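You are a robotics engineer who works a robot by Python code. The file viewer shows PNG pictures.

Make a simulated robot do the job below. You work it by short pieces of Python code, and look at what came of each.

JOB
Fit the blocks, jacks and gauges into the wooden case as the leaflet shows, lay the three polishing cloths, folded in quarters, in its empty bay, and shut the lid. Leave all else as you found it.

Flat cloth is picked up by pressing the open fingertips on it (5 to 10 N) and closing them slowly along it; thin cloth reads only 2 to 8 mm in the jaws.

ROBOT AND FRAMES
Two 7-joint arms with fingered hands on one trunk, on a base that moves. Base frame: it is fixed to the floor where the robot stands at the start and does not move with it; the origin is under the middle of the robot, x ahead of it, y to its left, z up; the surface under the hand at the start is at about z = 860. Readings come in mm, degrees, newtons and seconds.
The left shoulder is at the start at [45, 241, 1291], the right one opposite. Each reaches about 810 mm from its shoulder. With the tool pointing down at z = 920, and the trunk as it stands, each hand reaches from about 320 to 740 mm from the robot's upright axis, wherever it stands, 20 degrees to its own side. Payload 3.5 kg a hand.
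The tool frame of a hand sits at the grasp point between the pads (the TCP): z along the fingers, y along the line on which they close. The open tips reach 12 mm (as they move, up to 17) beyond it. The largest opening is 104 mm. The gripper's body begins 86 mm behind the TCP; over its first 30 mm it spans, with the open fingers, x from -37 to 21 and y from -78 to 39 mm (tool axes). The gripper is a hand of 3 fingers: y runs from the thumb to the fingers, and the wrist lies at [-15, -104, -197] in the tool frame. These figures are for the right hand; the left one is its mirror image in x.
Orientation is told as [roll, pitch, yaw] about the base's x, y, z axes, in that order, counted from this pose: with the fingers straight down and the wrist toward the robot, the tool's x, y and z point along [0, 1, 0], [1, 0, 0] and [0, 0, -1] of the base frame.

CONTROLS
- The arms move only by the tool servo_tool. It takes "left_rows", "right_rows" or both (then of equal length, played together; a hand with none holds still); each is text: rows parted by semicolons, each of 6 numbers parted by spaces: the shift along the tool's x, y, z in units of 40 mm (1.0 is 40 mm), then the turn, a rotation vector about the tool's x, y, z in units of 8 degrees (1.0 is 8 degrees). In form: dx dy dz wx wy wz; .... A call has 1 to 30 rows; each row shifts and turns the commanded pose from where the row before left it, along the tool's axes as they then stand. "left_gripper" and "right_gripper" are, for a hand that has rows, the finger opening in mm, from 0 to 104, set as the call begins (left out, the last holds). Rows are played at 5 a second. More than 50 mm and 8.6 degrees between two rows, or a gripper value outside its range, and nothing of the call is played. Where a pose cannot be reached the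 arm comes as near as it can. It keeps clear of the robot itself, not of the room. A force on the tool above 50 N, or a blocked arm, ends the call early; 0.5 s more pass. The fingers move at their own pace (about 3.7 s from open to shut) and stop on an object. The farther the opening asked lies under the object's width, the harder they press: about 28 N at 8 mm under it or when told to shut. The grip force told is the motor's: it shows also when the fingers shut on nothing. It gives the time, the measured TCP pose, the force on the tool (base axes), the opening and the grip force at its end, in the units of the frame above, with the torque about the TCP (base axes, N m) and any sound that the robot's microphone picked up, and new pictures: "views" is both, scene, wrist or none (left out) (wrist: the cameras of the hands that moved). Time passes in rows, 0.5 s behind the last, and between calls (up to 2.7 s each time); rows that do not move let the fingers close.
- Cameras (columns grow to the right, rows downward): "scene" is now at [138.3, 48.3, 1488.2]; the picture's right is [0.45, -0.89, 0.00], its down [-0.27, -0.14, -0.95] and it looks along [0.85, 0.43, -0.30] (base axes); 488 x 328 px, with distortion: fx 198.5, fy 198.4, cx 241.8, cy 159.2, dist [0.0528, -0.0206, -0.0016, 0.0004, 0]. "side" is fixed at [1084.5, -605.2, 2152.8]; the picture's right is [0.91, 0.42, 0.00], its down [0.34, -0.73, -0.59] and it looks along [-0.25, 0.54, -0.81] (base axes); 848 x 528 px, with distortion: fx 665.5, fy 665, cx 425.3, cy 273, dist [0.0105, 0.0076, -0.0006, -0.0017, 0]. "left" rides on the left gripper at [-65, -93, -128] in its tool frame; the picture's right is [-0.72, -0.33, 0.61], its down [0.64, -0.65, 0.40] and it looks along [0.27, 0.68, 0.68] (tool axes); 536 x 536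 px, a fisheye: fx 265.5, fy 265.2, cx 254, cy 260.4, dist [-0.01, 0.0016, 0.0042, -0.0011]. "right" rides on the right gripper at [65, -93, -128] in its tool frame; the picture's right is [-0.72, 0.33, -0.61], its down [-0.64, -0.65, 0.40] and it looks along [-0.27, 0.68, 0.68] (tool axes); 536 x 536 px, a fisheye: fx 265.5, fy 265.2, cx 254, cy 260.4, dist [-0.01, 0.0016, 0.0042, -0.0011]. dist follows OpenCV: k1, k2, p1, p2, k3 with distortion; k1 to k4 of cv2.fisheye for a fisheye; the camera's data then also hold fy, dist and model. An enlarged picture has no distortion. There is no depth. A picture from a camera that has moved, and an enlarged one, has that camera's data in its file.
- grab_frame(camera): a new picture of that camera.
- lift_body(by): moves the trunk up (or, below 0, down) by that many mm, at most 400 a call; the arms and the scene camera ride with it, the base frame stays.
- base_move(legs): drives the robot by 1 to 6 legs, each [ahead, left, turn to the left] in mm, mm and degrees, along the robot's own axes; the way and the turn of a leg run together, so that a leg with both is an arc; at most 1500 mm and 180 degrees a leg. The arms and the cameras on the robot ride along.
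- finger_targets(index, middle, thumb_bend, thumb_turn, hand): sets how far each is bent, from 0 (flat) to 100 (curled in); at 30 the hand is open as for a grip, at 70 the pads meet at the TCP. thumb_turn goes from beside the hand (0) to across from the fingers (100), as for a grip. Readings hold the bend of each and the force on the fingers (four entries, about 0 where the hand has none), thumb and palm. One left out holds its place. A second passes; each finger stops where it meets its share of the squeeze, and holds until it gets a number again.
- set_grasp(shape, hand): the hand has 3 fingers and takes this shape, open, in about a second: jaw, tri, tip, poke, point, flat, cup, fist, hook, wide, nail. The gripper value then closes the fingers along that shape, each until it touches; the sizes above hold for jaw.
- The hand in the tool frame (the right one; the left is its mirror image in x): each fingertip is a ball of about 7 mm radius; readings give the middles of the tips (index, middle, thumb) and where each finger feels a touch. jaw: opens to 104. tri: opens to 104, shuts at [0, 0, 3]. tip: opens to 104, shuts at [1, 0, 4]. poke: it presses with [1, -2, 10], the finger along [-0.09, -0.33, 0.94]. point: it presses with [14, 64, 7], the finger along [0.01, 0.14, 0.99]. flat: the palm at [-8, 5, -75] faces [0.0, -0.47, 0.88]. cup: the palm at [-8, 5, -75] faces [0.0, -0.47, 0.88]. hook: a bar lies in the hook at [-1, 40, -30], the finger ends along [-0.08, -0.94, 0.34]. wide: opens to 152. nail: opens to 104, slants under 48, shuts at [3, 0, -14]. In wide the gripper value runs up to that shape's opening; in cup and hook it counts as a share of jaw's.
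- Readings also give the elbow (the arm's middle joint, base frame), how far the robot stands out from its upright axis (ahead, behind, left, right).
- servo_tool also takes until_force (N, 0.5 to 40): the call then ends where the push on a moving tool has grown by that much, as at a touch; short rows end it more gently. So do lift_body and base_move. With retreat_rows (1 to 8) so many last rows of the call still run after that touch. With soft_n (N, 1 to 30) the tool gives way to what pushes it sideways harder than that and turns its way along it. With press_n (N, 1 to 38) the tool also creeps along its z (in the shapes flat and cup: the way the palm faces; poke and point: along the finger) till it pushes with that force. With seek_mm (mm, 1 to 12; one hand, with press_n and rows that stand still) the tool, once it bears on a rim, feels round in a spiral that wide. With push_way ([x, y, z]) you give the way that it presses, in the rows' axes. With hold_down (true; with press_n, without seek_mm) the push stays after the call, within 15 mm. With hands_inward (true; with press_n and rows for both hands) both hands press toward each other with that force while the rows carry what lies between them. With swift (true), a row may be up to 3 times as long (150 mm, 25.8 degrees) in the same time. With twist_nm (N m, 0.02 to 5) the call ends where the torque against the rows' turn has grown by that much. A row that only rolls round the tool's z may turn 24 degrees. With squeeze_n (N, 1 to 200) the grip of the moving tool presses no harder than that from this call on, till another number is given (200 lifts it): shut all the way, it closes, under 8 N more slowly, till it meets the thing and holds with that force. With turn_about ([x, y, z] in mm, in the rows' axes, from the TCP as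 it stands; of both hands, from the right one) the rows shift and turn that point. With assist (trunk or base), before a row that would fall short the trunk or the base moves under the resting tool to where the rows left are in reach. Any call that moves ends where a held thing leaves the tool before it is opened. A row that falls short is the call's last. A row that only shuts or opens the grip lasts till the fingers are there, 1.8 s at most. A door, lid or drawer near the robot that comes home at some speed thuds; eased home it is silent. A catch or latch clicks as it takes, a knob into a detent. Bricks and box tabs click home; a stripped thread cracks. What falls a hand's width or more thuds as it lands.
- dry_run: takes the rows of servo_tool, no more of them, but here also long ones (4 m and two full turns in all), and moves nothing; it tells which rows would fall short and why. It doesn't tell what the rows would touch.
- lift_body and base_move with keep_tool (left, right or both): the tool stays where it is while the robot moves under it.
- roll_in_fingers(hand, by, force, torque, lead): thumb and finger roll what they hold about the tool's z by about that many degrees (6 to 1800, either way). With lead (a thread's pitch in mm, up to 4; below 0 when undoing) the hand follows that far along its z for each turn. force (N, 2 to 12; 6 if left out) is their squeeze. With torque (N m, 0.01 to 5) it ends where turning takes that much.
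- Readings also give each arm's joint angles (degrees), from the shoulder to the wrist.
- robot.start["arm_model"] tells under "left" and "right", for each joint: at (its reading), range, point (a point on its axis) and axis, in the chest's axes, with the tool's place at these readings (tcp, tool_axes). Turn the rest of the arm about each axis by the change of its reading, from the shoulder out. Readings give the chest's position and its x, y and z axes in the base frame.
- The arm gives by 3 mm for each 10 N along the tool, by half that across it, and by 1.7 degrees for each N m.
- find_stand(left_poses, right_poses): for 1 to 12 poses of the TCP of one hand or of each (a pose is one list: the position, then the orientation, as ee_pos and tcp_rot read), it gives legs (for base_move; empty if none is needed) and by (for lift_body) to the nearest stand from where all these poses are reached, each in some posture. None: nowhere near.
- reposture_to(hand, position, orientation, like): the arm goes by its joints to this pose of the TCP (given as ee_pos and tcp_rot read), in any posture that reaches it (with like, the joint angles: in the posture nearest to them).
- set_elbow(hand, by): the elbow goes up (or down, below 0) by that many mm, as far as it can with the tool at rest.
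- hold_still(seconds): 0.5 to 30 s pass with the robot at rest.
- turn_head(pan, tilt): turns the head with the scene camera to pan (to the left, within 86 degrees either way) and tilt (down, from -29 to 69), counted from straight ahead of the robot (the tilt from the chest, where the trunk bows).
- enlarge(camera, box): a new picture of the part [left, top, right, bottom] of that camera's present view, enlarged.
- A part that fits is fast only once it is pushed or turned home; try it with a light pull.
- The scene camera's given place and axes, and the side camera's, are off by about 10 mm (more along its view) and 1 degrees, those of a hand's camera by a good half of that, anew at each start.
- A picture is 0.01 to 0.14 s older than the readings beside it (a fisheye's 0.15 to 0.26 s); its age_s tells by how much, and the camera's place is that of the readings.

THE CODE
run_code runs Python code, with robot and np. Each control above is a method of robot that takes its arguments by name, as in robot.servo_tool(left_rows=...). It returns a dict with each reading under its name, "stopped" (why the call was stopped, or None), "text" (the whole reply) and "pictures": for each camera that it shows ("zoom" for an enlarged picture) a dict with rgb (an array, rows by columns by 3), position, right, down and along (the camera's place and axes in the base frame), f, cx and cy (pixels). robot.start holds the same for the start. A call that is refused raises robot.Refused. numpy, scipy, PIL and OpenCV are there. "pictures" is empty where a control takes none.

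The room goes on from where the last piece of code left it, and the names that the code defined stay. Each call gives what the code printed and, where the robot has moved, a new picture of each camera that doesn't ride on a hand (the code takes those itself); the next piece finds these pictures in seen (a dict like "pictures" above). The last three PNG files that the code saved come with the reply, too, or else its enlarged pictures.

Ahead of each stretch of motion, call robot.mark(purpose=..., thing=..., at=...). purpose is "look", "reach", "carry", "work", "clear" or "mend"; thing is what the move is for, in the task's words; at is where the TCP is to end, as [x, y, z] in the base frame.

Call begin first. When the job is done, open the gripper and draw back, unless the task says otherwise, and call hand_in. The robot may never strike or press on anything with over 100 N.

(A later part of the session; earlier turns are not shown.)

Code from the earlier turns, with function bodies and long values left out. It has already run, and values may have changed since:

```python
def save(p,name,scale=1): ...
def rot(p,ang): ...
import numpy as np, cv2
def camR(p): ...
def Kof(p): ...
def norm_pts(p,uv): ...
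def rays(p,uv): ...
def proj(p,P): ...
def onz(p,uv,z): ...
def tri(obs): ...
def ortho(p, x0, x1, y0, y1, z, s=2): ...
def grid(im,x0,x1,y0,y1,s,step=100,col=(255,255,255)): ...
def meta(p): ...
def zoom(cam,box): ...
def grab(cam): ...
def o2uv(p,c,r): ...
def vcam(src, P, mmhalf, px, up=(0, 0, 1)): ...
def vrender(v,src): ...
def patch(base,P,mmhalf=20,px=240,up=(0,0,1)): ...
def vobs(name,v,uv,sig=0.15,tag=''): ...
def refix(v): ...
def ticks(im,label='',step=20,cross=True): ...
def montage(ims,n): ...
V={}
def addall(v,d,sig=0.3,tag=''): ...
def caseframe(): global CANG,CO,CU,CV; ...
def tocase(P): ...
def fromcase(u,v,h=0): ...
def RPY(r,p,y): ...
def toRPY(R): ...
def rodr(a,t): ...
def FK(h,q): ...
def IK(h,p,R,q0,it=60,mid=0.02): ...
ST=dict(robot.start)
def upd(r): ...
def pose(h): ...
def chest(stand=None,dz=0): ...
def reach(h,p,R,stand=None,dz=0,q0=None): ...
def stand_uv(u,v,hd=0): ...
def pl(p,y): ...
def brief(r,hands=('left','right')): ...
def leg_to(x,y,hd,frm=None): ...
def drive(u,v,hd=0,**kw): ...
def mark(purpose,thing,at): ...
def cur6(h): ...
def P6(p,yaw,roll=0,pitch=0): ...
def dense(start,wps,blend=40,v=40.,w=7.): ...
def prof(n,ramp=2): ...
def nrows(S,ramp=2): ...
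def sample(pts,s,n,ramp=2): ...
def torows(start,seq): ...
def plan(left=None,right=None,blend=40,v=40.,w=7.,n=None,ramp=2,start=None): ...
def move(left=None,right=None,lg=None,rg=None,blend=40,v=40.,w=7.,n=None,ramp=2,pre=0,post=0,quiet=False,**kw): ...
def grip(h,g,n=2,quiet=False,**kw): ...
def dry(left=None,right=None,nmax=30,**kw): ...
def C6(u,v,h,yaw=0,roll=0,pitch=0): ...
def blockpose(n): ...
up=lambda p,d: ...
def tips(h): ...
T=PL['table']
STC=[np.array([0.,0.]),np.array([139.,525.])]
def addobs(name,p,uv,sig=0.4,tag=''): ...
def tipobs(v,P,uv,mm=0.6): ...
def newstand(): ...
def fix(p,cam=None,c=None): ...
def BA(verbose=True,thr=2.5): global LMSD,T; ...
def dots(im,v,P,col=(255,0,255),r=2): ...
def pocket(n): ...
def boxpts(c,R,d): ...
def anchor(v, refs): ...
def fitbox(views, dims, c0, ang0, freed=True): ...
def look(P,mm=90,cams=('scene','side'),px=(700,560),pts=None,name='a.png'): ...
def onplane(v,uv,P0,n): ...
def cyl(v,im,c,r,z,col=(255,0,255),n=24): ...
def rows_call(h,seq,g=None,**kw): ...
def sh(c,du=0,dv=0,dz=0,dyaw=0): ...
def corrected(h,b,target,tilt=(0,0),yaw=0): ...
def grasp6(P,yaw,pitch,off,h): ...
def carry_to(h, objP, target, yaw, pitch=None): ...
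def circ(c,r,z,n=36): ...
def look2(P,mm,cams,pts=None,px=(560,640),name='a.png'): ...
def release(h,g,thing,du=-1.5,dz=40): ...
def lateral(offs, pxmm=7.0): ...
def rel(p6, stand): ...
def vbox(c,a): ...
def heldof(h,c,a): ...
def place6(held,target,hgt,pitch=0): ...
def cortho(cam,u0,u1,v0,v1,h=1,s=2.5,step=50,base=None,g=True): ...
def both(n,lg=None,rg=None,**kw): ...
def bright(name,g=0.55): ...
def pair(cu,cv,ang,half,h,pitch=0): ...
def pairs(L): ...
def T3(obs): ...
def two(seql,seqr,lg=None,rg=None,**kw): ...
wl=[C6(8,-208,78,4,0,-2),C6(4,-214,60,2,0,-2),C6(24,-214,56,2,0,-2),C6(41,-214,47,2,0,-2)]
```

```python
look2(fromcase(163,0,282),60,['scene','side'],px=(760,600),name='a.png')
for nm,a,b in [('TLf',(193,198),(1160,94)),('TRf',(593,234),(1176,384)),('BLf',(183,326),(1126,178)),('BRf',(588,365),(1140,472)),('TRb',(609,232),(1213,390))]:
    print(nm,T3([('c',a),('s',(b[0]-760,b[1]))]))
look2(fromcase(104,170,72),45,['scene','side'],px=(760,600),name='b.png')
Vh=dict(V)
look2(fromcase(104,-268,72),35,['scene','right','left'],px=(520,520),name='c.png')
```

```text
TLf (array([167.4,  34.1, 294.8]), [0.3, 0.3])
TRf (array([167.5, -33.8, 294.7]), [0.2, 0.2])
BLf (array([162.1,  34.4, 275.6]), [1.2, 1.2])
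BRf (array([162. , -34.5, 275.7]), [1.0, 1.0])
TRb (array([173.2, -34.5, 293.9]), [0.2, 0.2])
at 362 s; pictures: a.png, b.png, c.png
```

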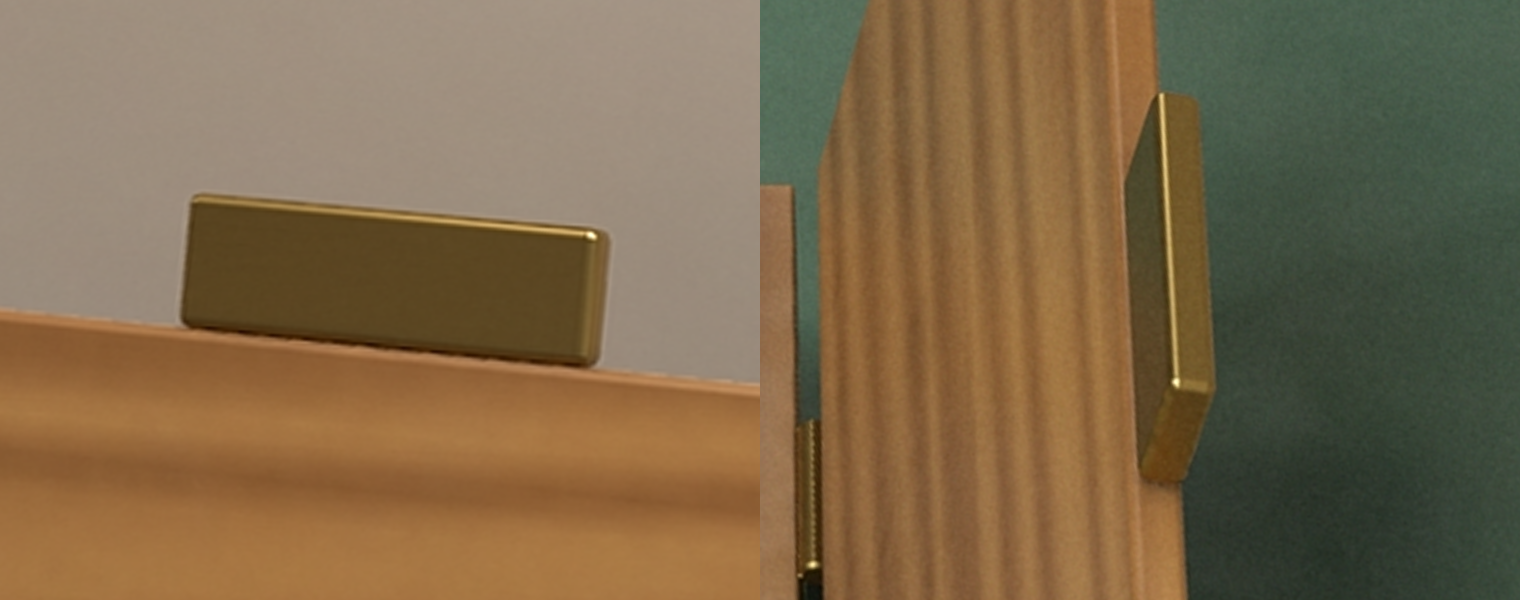

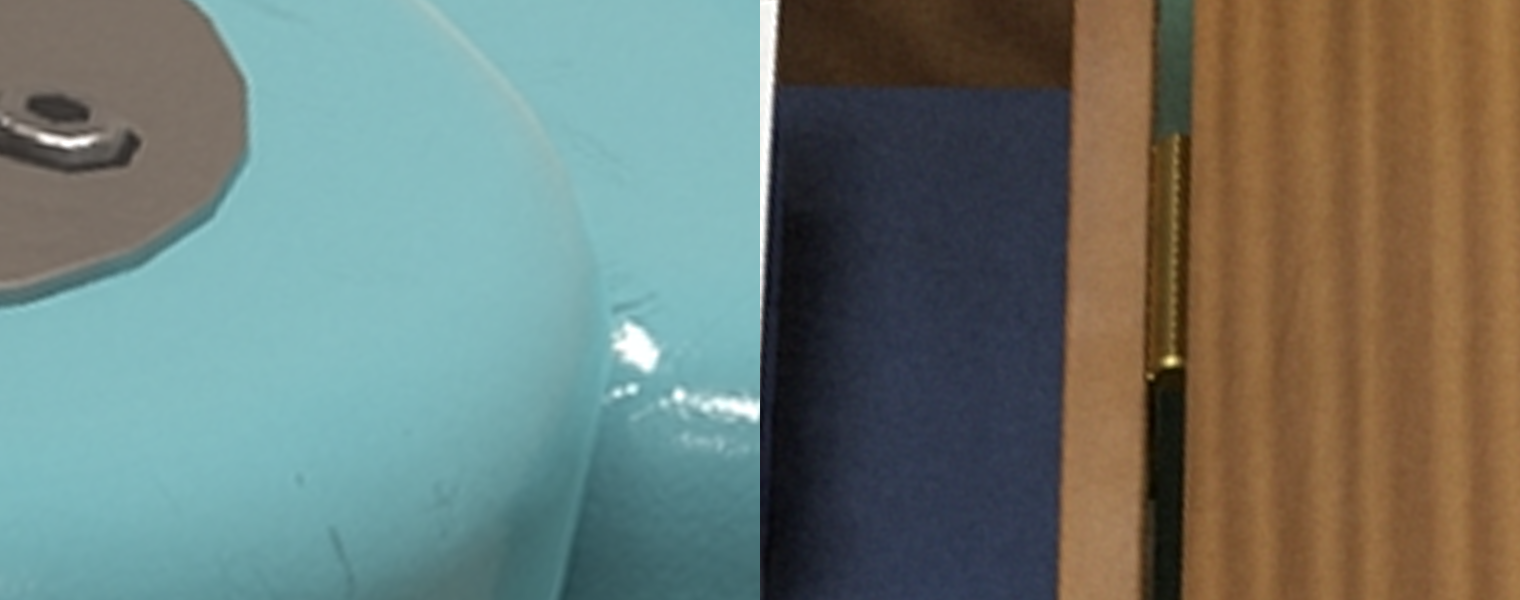

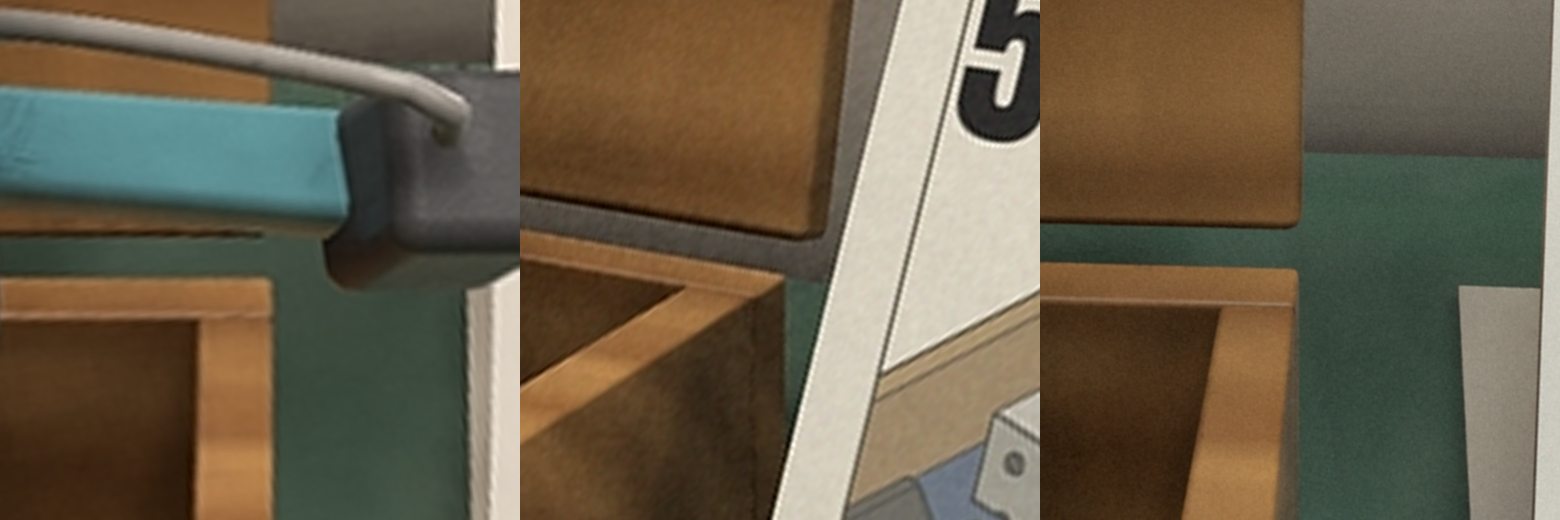

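```python
print('lid low inner',T3([('r',(808-520,238)),('l',(1300-1040,226))]))
print('case back top',T3([('r',(783-520,276)),('l',(1298-1040,270))]))
for h in (66,68,70): print(h,np.round(tocase(onz(Vh['s'],np.array([1168-760,250.]),T+h)[0]),1),np.round(tocase(onz(Vh['s'],np.array([1148-760,250.]),T+h)[0]),1))
print(ST['trunk travel left (down, up)'],ST['stands out'],ST['chest position'])
am=robot.start['arm_model']['left']
print([ (j['at'],j['range']) for j in am['joints']] if 'joints' in am else am)
```

```text
lid low inner (array([ 112.9, -267.6,   72.3]), [0.1, 0.1])
case back top (array([ 105.8, -267.7,   69.2]), [0.1, 0.1])
66 [107.1 184.9  66. ] [104.8 184.9  66. ]
68 [107.2 182.8  68. ] [104.8 182.8  68. ]
70 [107.2 180.7  70. ] [104.8 180.6  70. ]
[-292.0, 462.0] [780.0, 240.0, 300.0, 590.0] [205.8, 88.3, 1198.9]
{'at': [3.07, 69.4, 45.33, 124.46, 79.55, -103.52, 19.43], 'range': [[-66.0, 170.0], [-23.0, 147.0], [-147.0, 147.0], [2.0, 144.0], [-164.0, 164.0], [-115.0, 115.0], [-172.0, 172.0]], 'point': [[20.0, 173.5, 0.0], [20.0, 240.5, 0.0], [21.7, 325.2, -31.8], [44.8, 530.0, -85.8], [104.1, 527.5, -13.4], [206.1, 466.3, 133.9], [242.2, 466.3, 92.3]], 'axis': [[0.0, -1.0, 0.0], [0.9986, 0.0, 0.0535], [-0.0188, -0.936, 0.3514], [0.7453, -0.2474, -0.6191], [-0.5389, 0.3232, -0.7779], [-0.2508, -0.9431, -0.2181], [-0.6559, -0.0001, 0.7548]], 'slides': [False, False, False, False, False, False, False], 'tcp': [324.0, 451.2, -55.6], 'tool_axes': [[-0.0002, 1.0, -0.0001], [0.9976, 0.0002, 0.0696], [0.0696, 0.0, -0.9976]]}
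at 362 s; pictures: none, as the robot has not moved
```

```python
HU,HH=108.,68.
def lidpose(phi,r,n,pitch,v=0.,yaw=0):
    a=np.radians(phi); er=np.array([-np.cos(a),np.sin(a)]); en=np.array([np.sin(a),np.cos(a)])
    c=np.array([HU,HH])+r*er+n*en
    p=np.radians(-pitch); z=np.array([np.sin(p),-np.cos(p)])
    t=c-3.5*z
    return C6(t[0],v,t[1],yaw,0,pitch)
def pit(phi): return np.interp(phi,[0,8,60,104],[-55,-55,-36,-28])
def rc(phi): return np.interp(phi,[0,8,60,104],[215.5,215.5,215,212])
S=stand_uv(-622,-245)
q=ST['left_joint angles']
for ph,r_ in [(104,268)]+[(a,rc(a)) for a in (104,90,75,60,45,30,15,5,0)]:
    p=lidpose(ph,r_,5,pit(ph)); q,e,el=reach('left',p[:3],RPY(*p[3:]),stand=S,q0=q)
    Rm=RPY(*p[3:]); wr_=p[:3]+Rm@[15,-104,-197]
    print(ph,np.round(tocase(p[:3])),round(pit(ph)),np.round(q),e,'elbow',np.round(tocase(el)),'wrist',np.round(tocase(wr_)))
hov=rel(lidpose(104,268,5,pit(104)),S)
c=cur6('left')
wl=[sh(c,-2,0,25),C6(25,-195,135,2,0,-6),C6(50,-120,260,0,0,-20),hov]
dry(left=wl,nmax=24); print(tocase(hov[:3]),hov)
```

```text
104 [176.  -0. 330.] -28 [108.  24. -85.  45.  61. -44.  31.] 0.0 elbow [-271.   89.  390.] wrist [ -8.  15. 455.]
104 [162.   0. 276.] -28 [101.  30. -82.  58.  49. -44.  42.] 0.0 elbow [-278.  119.  355.] wrist [-22.  15. 401.]
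90 [111.  -0. 284.] -31 [ 98.  40. -78.  81.  39. -52.  53.] 0.0 elbow [-306.  169.  343.] wrist [-78.  15. 401.]
75 [ 56.  -0. 279.] -33 [ 93.  49. -74. 100.  32. -59.  61.] 0.0 elbow [-336.  205.  326.] wrist [-140.   15.  387.]
60 [  3.   0. 260.] -36 [ 87.  57. -72. 116.  23. -63.  69.] 0.0 elbow [-367.  232.  308.] wrist [-197.   15.  358.]
45 [-43.   0. 226.] -41 [ 75.  63. -71. 129.   7. -65.  78.] 0.0 elbow [-401.  251.  283.] wrist [-251.   15.  305.]
30 [-79.  -0. 182.] -47 [ 60.  66. -71. 135. -15. -66.  88.] 0.0 elbow [-431.  259.  254.] wrist [-293.   15.  241.]
15 [-102.   -0.  131.] -52 [ 44.  65. -70. 133. -38. -66.  98.] 0.0 elbow [-455.  256.  219.] wrist [-321.   15.  168.]
5 [-109.    0.   94.] -55 [ 34.  62. -68. 127. -51. -65. 103.] 0.0 elbow [-469.  248.  192.] wrist [-330.   15.  122.]
0 [-110.   -0.   75.] -55 [ 29.  60. -64. 124. -54. -62. 104.] 0.0 elbow [-478.  242.  177.] wrist [-331.   15.  103.]
left waypoints at rows [2, 7, 16, 25]
every row is in reach
left fingertips at the last pose, as now bent (base frame): [[925.0, 446.0, 1196.0], [923.0, 462.0, 1196.0], [892.0, 446.0, 1179.0]]
[117.6 -46.3 329.9] [ 906.3  449.9 1190.8    0.   -28.     9.1]
at 362 s; pictures: scene, side
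```

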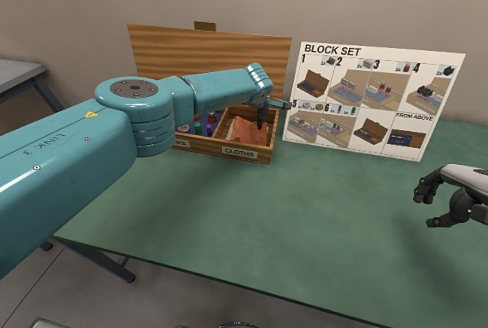

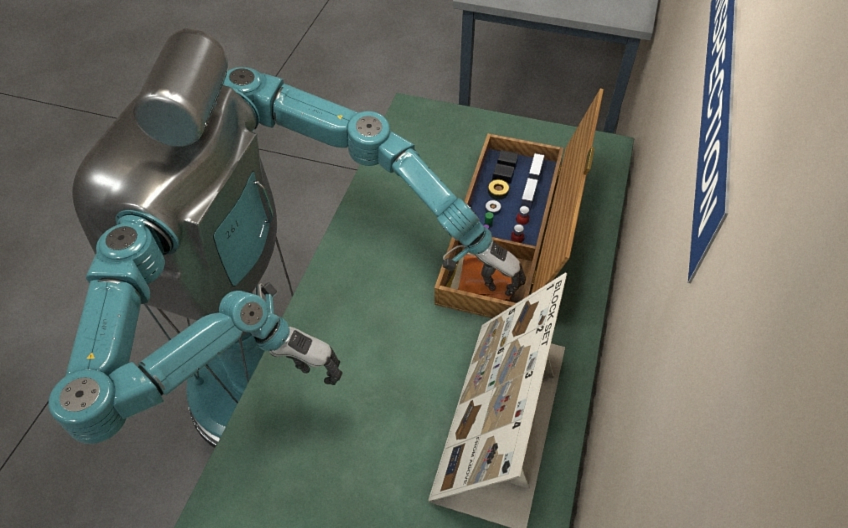

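```python
look2(fromcase(-520,-293,-20),230,['side'],pts=[fromcase(-428,v,0) for v in range(-500,-50,50)]+[fromcase(u,-293,0) for u in (-680,-630,-580,-530,-480)],px=(900,900),name='a.png')
b=grab('scene'); save(cv2.resize(b['rgb'],None,fx=2,fy=2),'b.png')
print(STC[-8:]); print([np.round(tocase([s[0],s[1],T])[:2]) for s in STC])
```

```text
[array([0., 0.]), array([139., 525.]), array([180.2, 290.9]), array([ 174.4, -324.6]), array([128.1, 567.9]), array([105.7, 367.5]), array([156.9,  82.3])]
[array([-848., -350.]), array([-629.,  147.]), array([-624.,  -90.]), array([-726., -698.]), array([-633.,  191.]), array([-686.,   -3.]), array([-680., -293.])]
at 362 s; pictures: a.png, b.png
```

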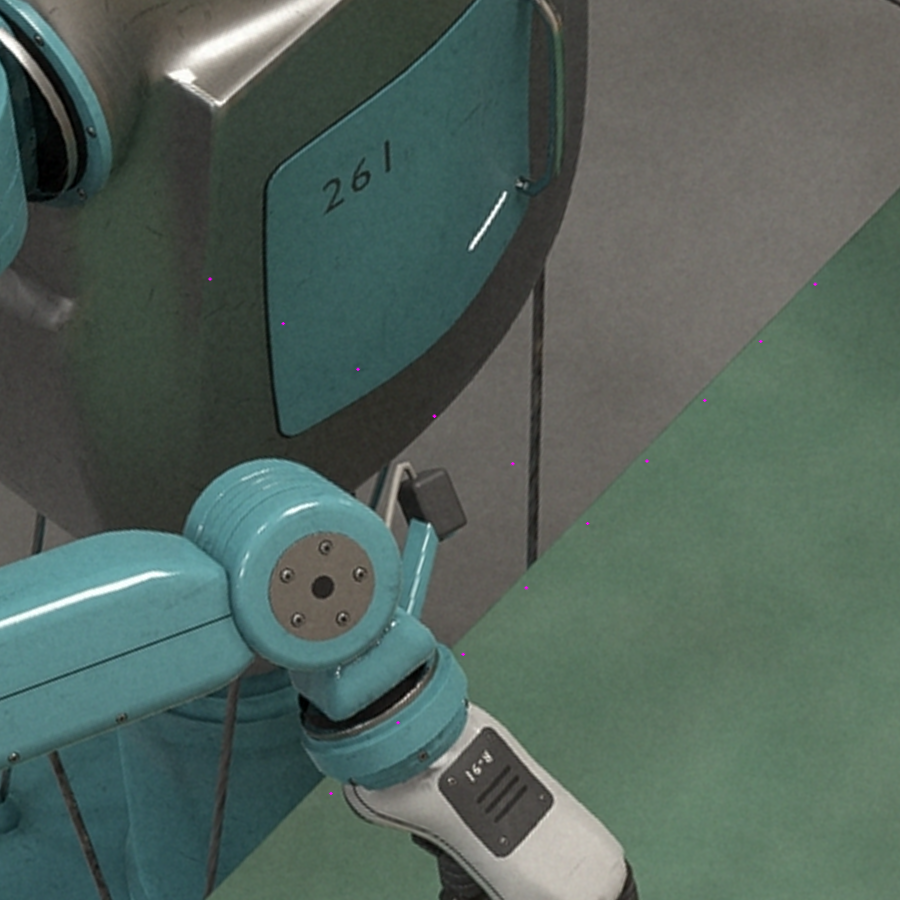

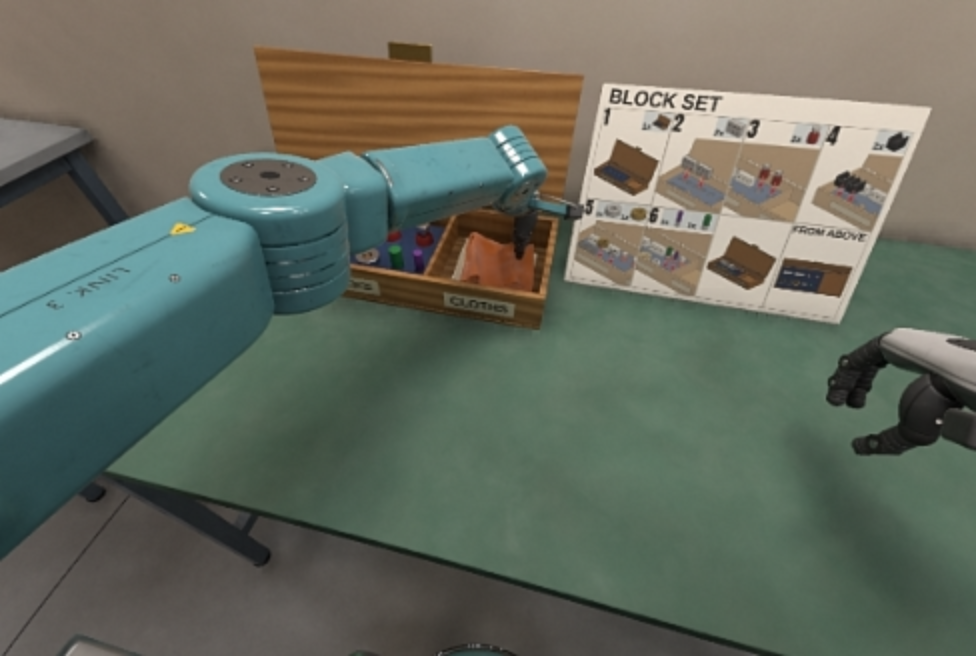

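```python
def pit(phi): return np.interp(phi,[0,8,60,104],[-55,-55,-37,-30])
S=stand_uv(-634,-250)
q=ST['left_joint angles']
for ph,r_ in [(104,262)]+[(a,rc(a)) for a in (104,30,0)]:
    p=lidpose(ph,r_,5,pit(ph)); q,e,el=reach('left',p[:3],RPY(*p[3:]),stand=S,q0=q); print(ph,np.round(q),e)
hov=rel(lidpose(104,262,5,pit(104)),S)
c=cur6('left')
wl=[sh(c,-2,0,28),C6(22,-195,140,2,0,-7),C6(48,-115,265,0,0,-22),hov]
dry(left=wl,nmax=24)
mark('reach','lid',lidpose(104,212,5,pit(104))[:3])
move(left=wl,lg=36,v=30,w=6,blend=[15,40,50])
look2(fromcase(0,-180,45),105,['scene','side','left'],px=(520,620),name='a.png')
```

```text
104 [107.  23. -85.  42.  60. -40.  31.] 0.0
104 [100.  28. -82.  54.  49. -41.  41.] 0.0
30 [ 67.  66. -77. 132. -15. -65.  91.] 0.0
0 [ 42.  61. -77. 122. -52. -66. 109.] 0.0
left waypoints at rows [2, 7, 16, 25]
every row is in reach
left fingertips at the last pose, as now bent (base frame): [[934.0, 452.0, 1190.0], [932.0, 469.0, 1190.0], [901.0, 453.0, 1173.0]]
rows 15 t=365.0 stopped=None base=[157.0, 81.8, 9.1]
 left pos [915.9, 455.7, 1184.6] uvh [128.  -42.1 323.7] rot [0.0, -29.8, 8.9] F [-0.9, -1.9, -1.2] T [0.15, -0.25, 0.23] gap 35.2 grip 0.0 elbow [453.0, 463.0, 1252.0] q [109.2, 22.6, -91.0, 41.9, 65.3, -38.4, 31.6]
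  left joints allow a turn about the tool's z of: [10.0, -40.0]
at 365 s; pictures: scene, side, a.png
```

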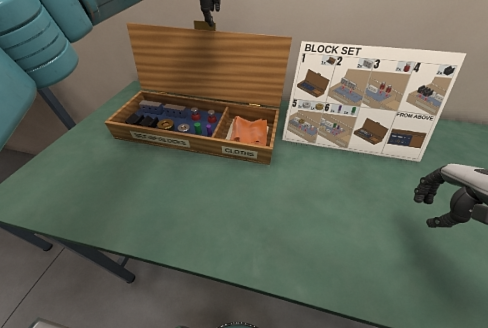

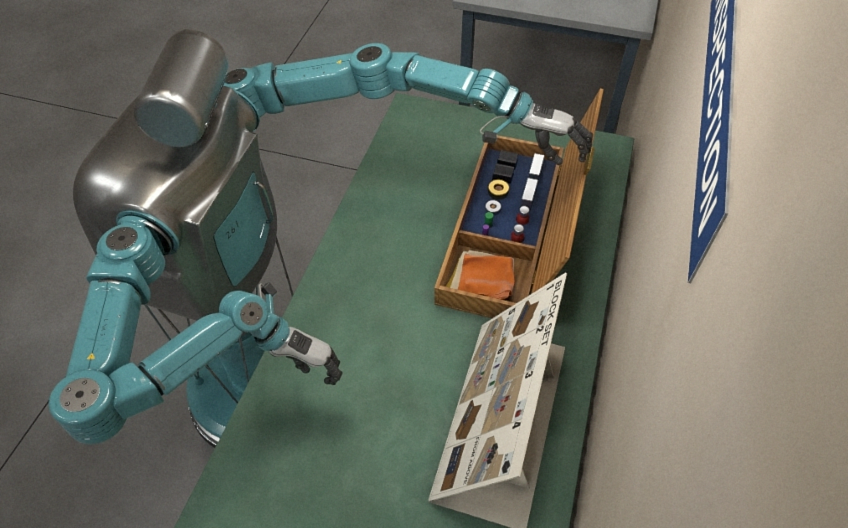

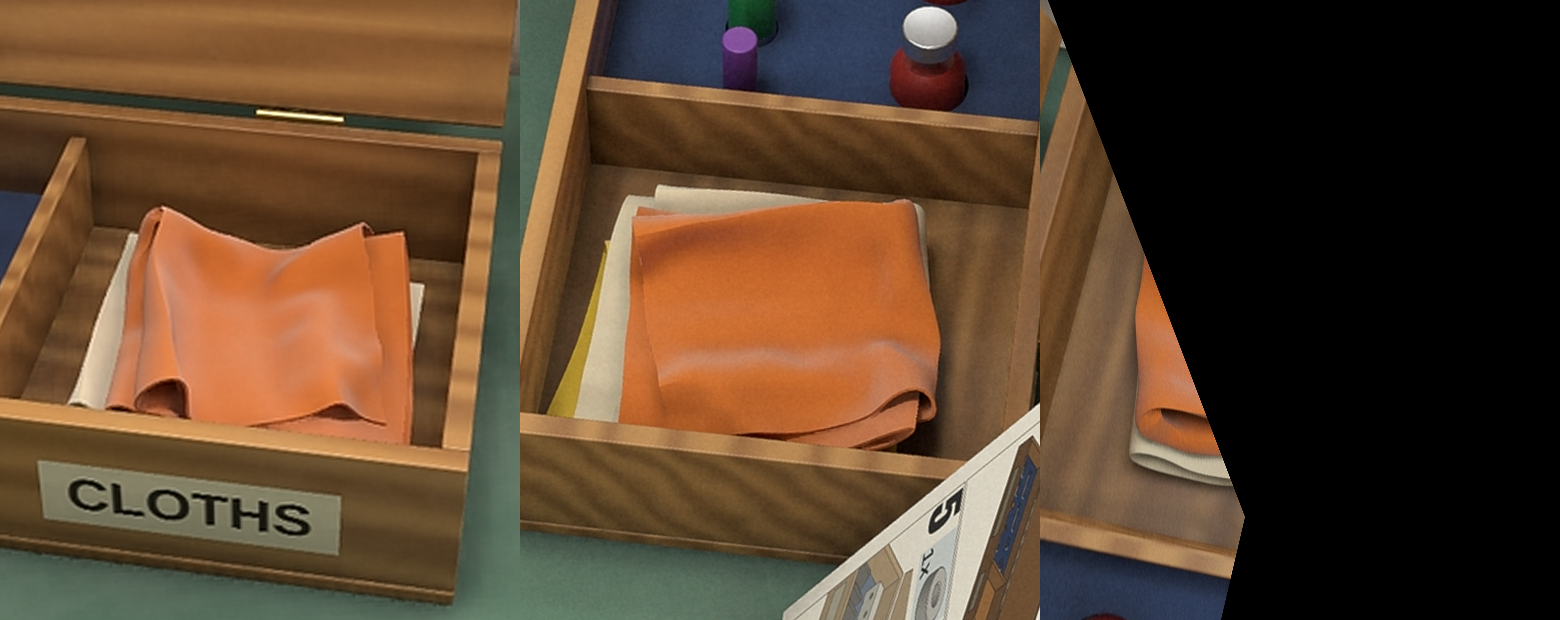

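```python
print('left back',T3([('c',(163,207)),('s',(908-520,201))]))
print('right back',T3([('c',(366,224)),('s',(922-520,390))]))
print('left front',T3([('c',(165,378)),('s',(634-520,222))]))
a=cortho('side',-130,130,-290,290,h=45,s=2.4,g=False)
look2(fromcase(0,85,40),190,['scene'],px=(1392,620),name='b.png')
save(a,'a.png')
look2(fromcase(50,-610,65),125,['scene'],px=(1200,700),name='c.png')
```

```text
left back (array([  45.7, -129.9,   58.9]), [1.1, 1.1])
right back (array([  61.5, -215.4,   48.6]), [0.5, 0.5])
left front (array([ -63.2, -154.9,   59.1]), [0.5, 0.5])
at 365 s; pictures: b.png, a.png, c.png
```

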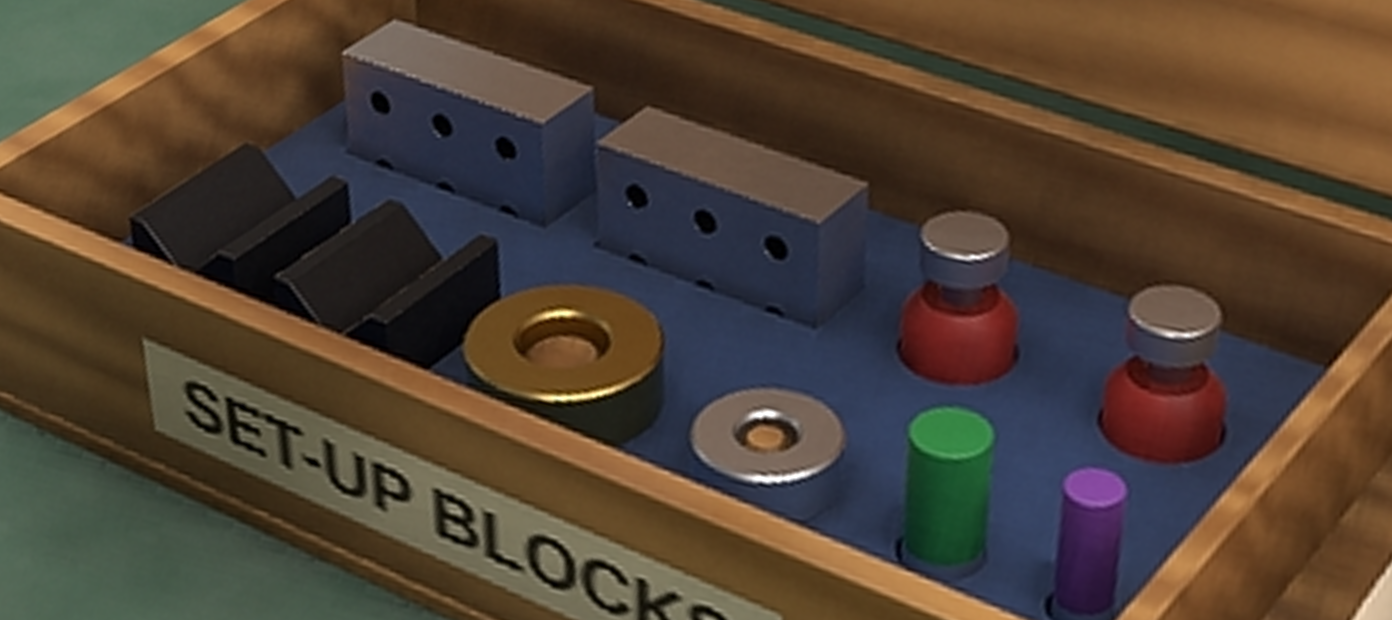

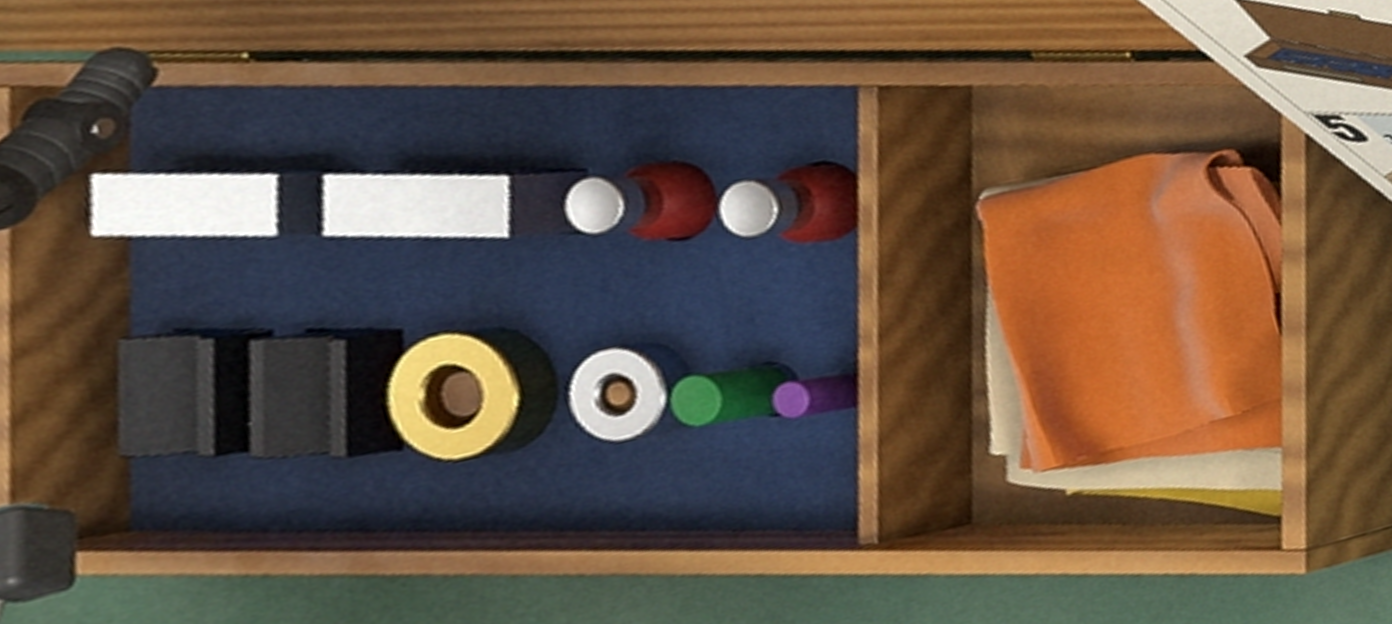

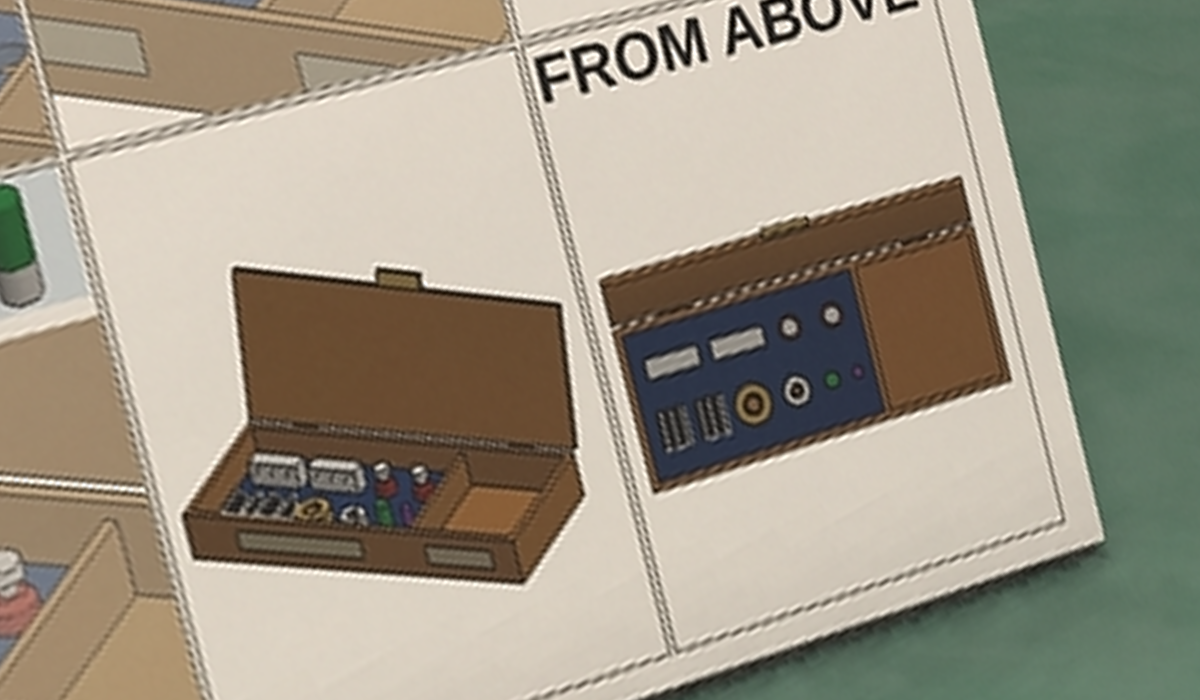

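```python
mark('reach','lid',lidpose(104,212,5,pit(104))[:3])
drive(-634,-250); newstand()
tp=tips('left'); print([np.round(tocase(t),1) for t in tp])
tabpts=[fromcase(167.4,34.1,294.8),fromcase(167.5,-33.8,294.7),fromcase(162.1,34.4,275.6),fromcase(162,-34.5,275.7),fromcase(173.2,-34.5,293.9)]
look2(fromcase(165,0,300),60,['scene','side','left'],pts=tabpts+list(tp),px=(520,600),name='a.png')
```

```text
t=366.4 stopped=None base=[197.6, 130.5, 9.4]
 left pos [954.4, 502.2, 1185.0] uvh [173.3  -2.2 324.1] rot [0.0, -29.8, 8.7] F [-0.6, -1.4, -1.0] T [0.11, -0.2, 0.17] gap 35.2 grip 0.1 elbow [492.1, 512.0, 1252.0] q [109.2, 22.6, -91.0, 42.0, 65.1, -38.4, 31.8]
 right pos [650.8, -76.7, 986.2] uvh [-216.7 -526.8  125.3] rot [0.0, 0.0, 8.8] F [-0.1, 0.4, -0.2] T [-0.05, -0.02, -0.01] gap 34.8 grip 0.0 elbow [441.0, -365.0, 1194.0] q [98.2, 76.8, -93.5, 140.7, -126.6, 73.1, -110.1]
 stand uv [-632.1 -251.6] 0.45070466758157934
[array([196.9,  -8.6, 333. ]), array([197.5,   8.5, 333.3]), array([153.,  -2., 309.])]
at 366 s; pictures: scene, side, a.png
```

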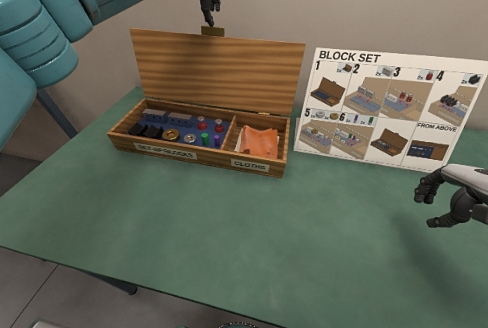

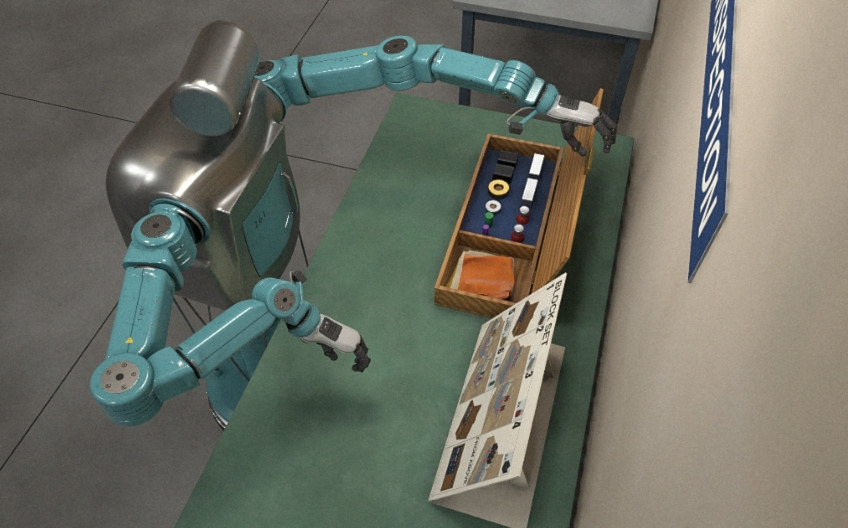

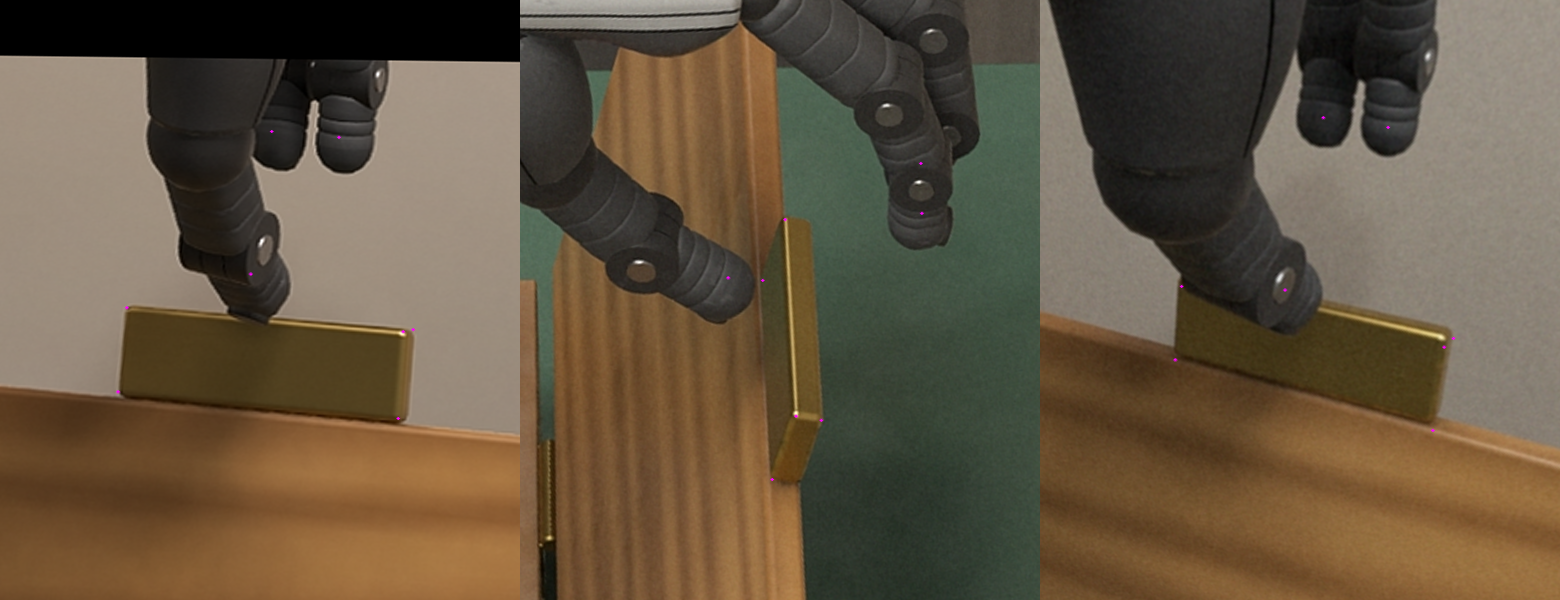

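```python
g=lidpose(104,212,5,pit(104))
mark('reach','lid',g[:3])
move(left=[lidpose(104,240,5.5,pit(104)),g],v=13,blend=10,until_force=6)
tp=tips('left'); print([np.round(tocase(t),1) for t in tp])
look2(fromcase(165,0,285),60,['scene','side','left'],px=(520,600),name='a.png')
arc=[lidpose(a,rc(a),5,pit(a)) for a in np.arange(100,-1,-10)]
dry(left=arc,nmax=28)
```

```text
rows 7 t=369.1 stopped=None base=[197.8, 130.7, 9.4]
 left pos [944.2, 503.0, 1135.7] uvh [163.3   0.2 274.8] rot [0.0, -29.8, 8.7] F [-1.9, -1.5, -1.6] T [0.13, -0.37, 0.2] gap 35.2 grip 0.0 elbow [481.0, 539.0, 1230.0] q [105.1, 28.3, -92.4, 53.3, 54.7, -36.9, 44.0]
  left joints allow a turn about the tool's z of: [10.0, -50.0]
[array([186.9,  -6.2, 283.7]), array([187.5,  10.9, 284. ]), array([143.1,   0.4, 259.7])]
left waypoints at rows [1, 4, 6, 9, 12, 14, 17, 20, 22, 25, 29]
every row is in reach
left fingertips at the last pose, as now bent (base frame): [[693.0, 456.0, 953.0], [690.0, 473.0, 953.0], [662.0, 457.0, 912.0]]
at 369 s; pictures: scene, side, a.png
```

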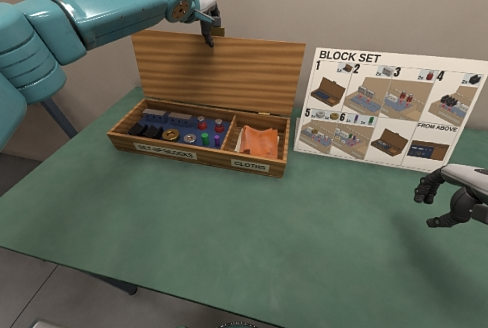

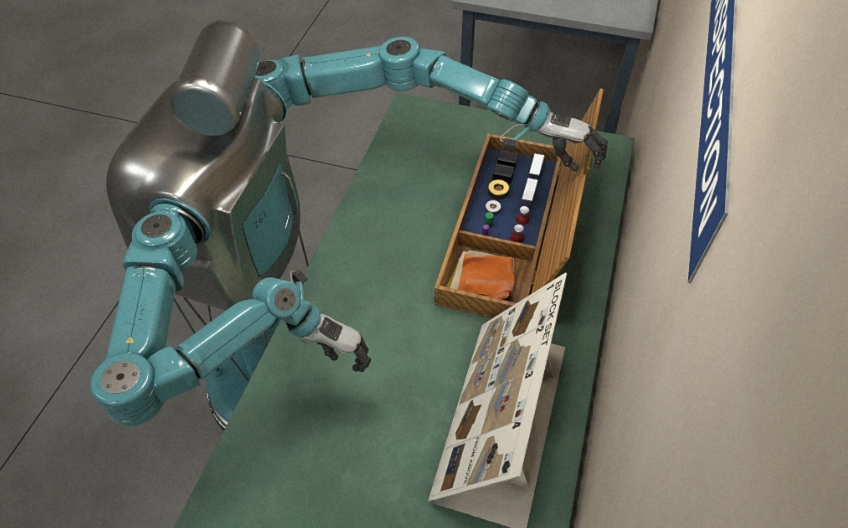

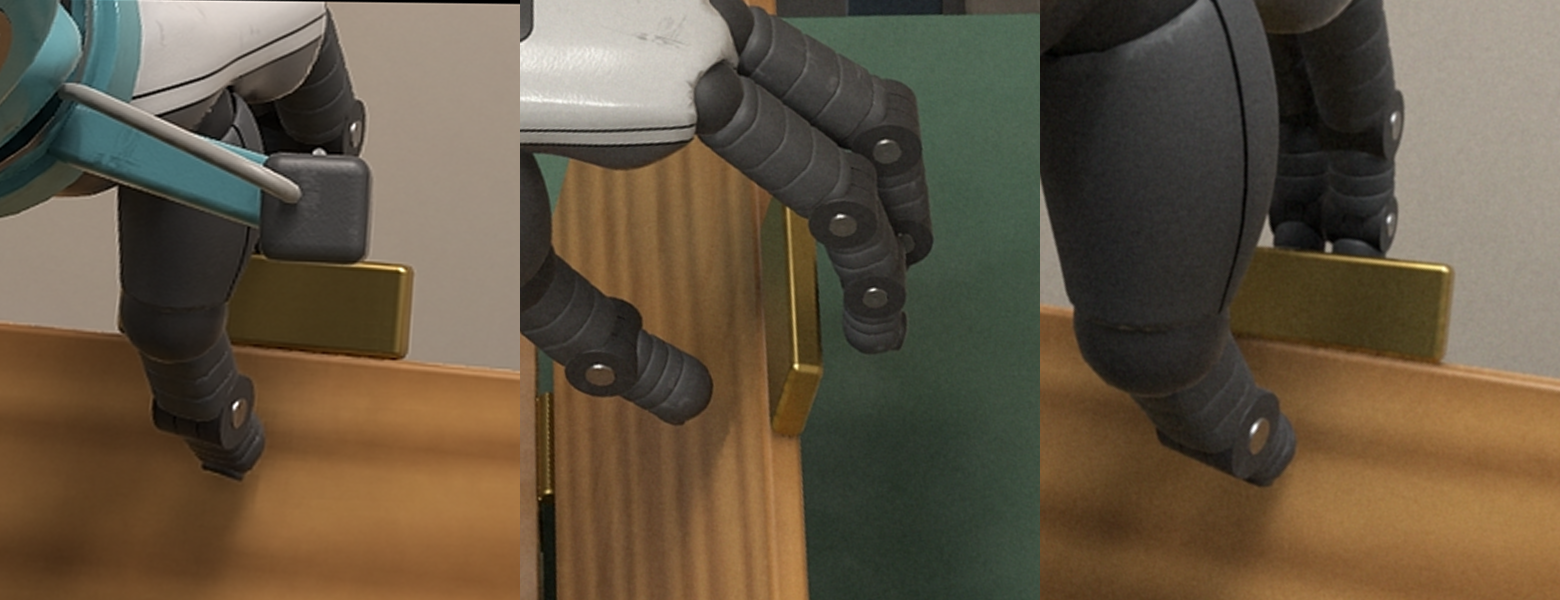

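```python
mark('work','lid',lidpose(0,rc(0),5,pit(0))[:3])
arc=[lidpose(a,rc(a),5,pit(a)) for a in np.arange(100,54,-5)]
move(left=arc,lg=22,v=15,blend=10,pre=1,ramp=3,squeeze_n=8)
print(ST['left_finger forces'],ST['left_touch'] if 'left_touch' in ST else None)
c=cur6('left'); look2(c[:3],60,['scene','side','left'],px=(520,600),name='a.png')
```

```text
rows 17 t=373.6 stopped=None base=[197.8, 130.7, 9.4]
 left pos [768.8, 475.2, 1109.8] uvh [-14.3   0.  248.9] rot [0.0, -39.2, 9.2] F [-1.1, -2.2, -1.7] T [0.11, -0.18, 0.26] gap 22.8 grip 0.1 elbow [361.0, 650.0, 1200.0] q [99.9, 59.9, -92.2, 118.5, 16.5, -59.5, 82.6]
  left_touch: [None, None, [-0.4, -13.4, 4.3]]
  left joints allow a turn about the tool's z of: [40.0, -110.0]
[0.0, 0.0, 0.0, 0.0, 1.0, 0.0] [None, None, [-0.4, -13.4, 4.3]]
at 374 s; pictures: scene, side, a.png
```

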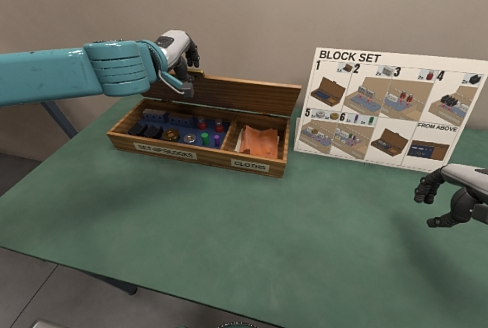

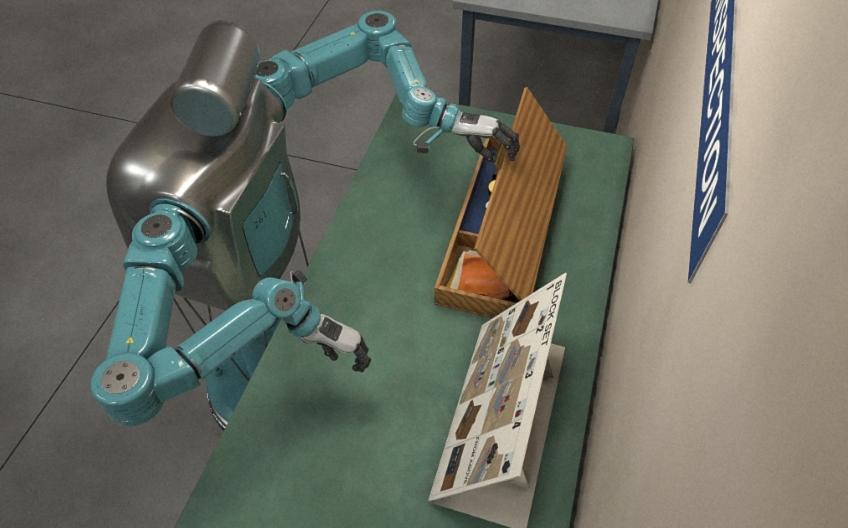

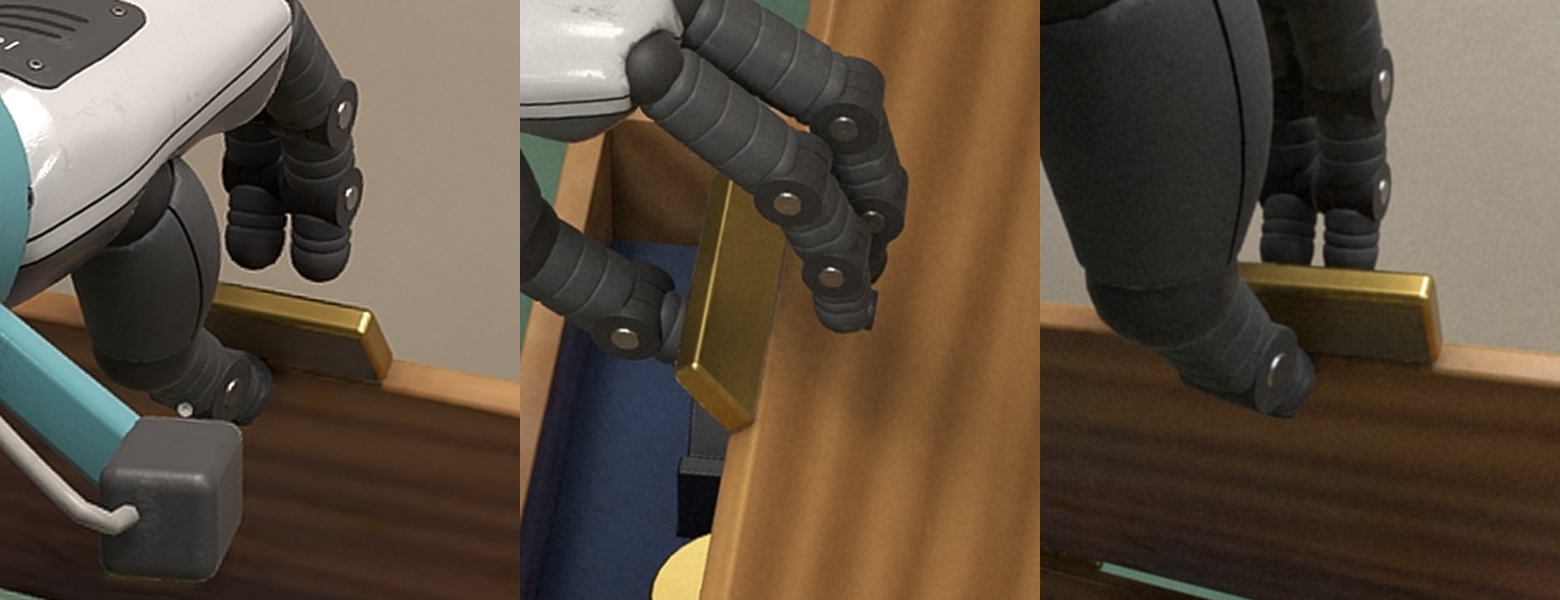

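```python
arc=[lidpose(a,rc(a),5,pit(a)) for a in list(np.arange(50,9,-5))+[7]]
move(left=arc,v=14,blend=10,ramp=3)
print(ST['left_finger forces'],ST['left_touch'],[np.round(tocase(t),1) for t in tips('left')])
c=cur6('left'); look2(c[:3],60,['scene','side','left'],px=(520,600),name='a.png')
look2(c[:3],70,['right'],px=(800,600),name='b.png')
```

```text
rows 17 t=377.4 stopped=None base=[197.8, 130.7, 9.4]
 left pos [676.4, 460.5, 962.2] uvh [-107.8   -0.1  101.3] rot [0.2, -54.6, 8.8] F [-0.7, -2.4, -2.6] T [0.02, -0.12, 0.38] gap 22.0 grip 0.0 elbow [322.0, 655.0, 1113.0] q [69.6, 63.3, -104.6, 126.5, -44.6, -74.2, 113.7]
  left_touch: [None, None, [0.2, -17.3, -7.6]]
  left joints allow a turn about the tool's z of: [90.0, -140.0]
[0.1, 0.0, 0.0, 0.0, 2.2, 0.1] [None, None, [0.2, -17.3, -7.6]] [array([-94. ,  -6.9, 113.3]), array([-95. ,  10.8, 114.1]), array([-116.8,    0.2,   84.3])]
at 377 s; pictures: scene, side, a.png, b.png
```

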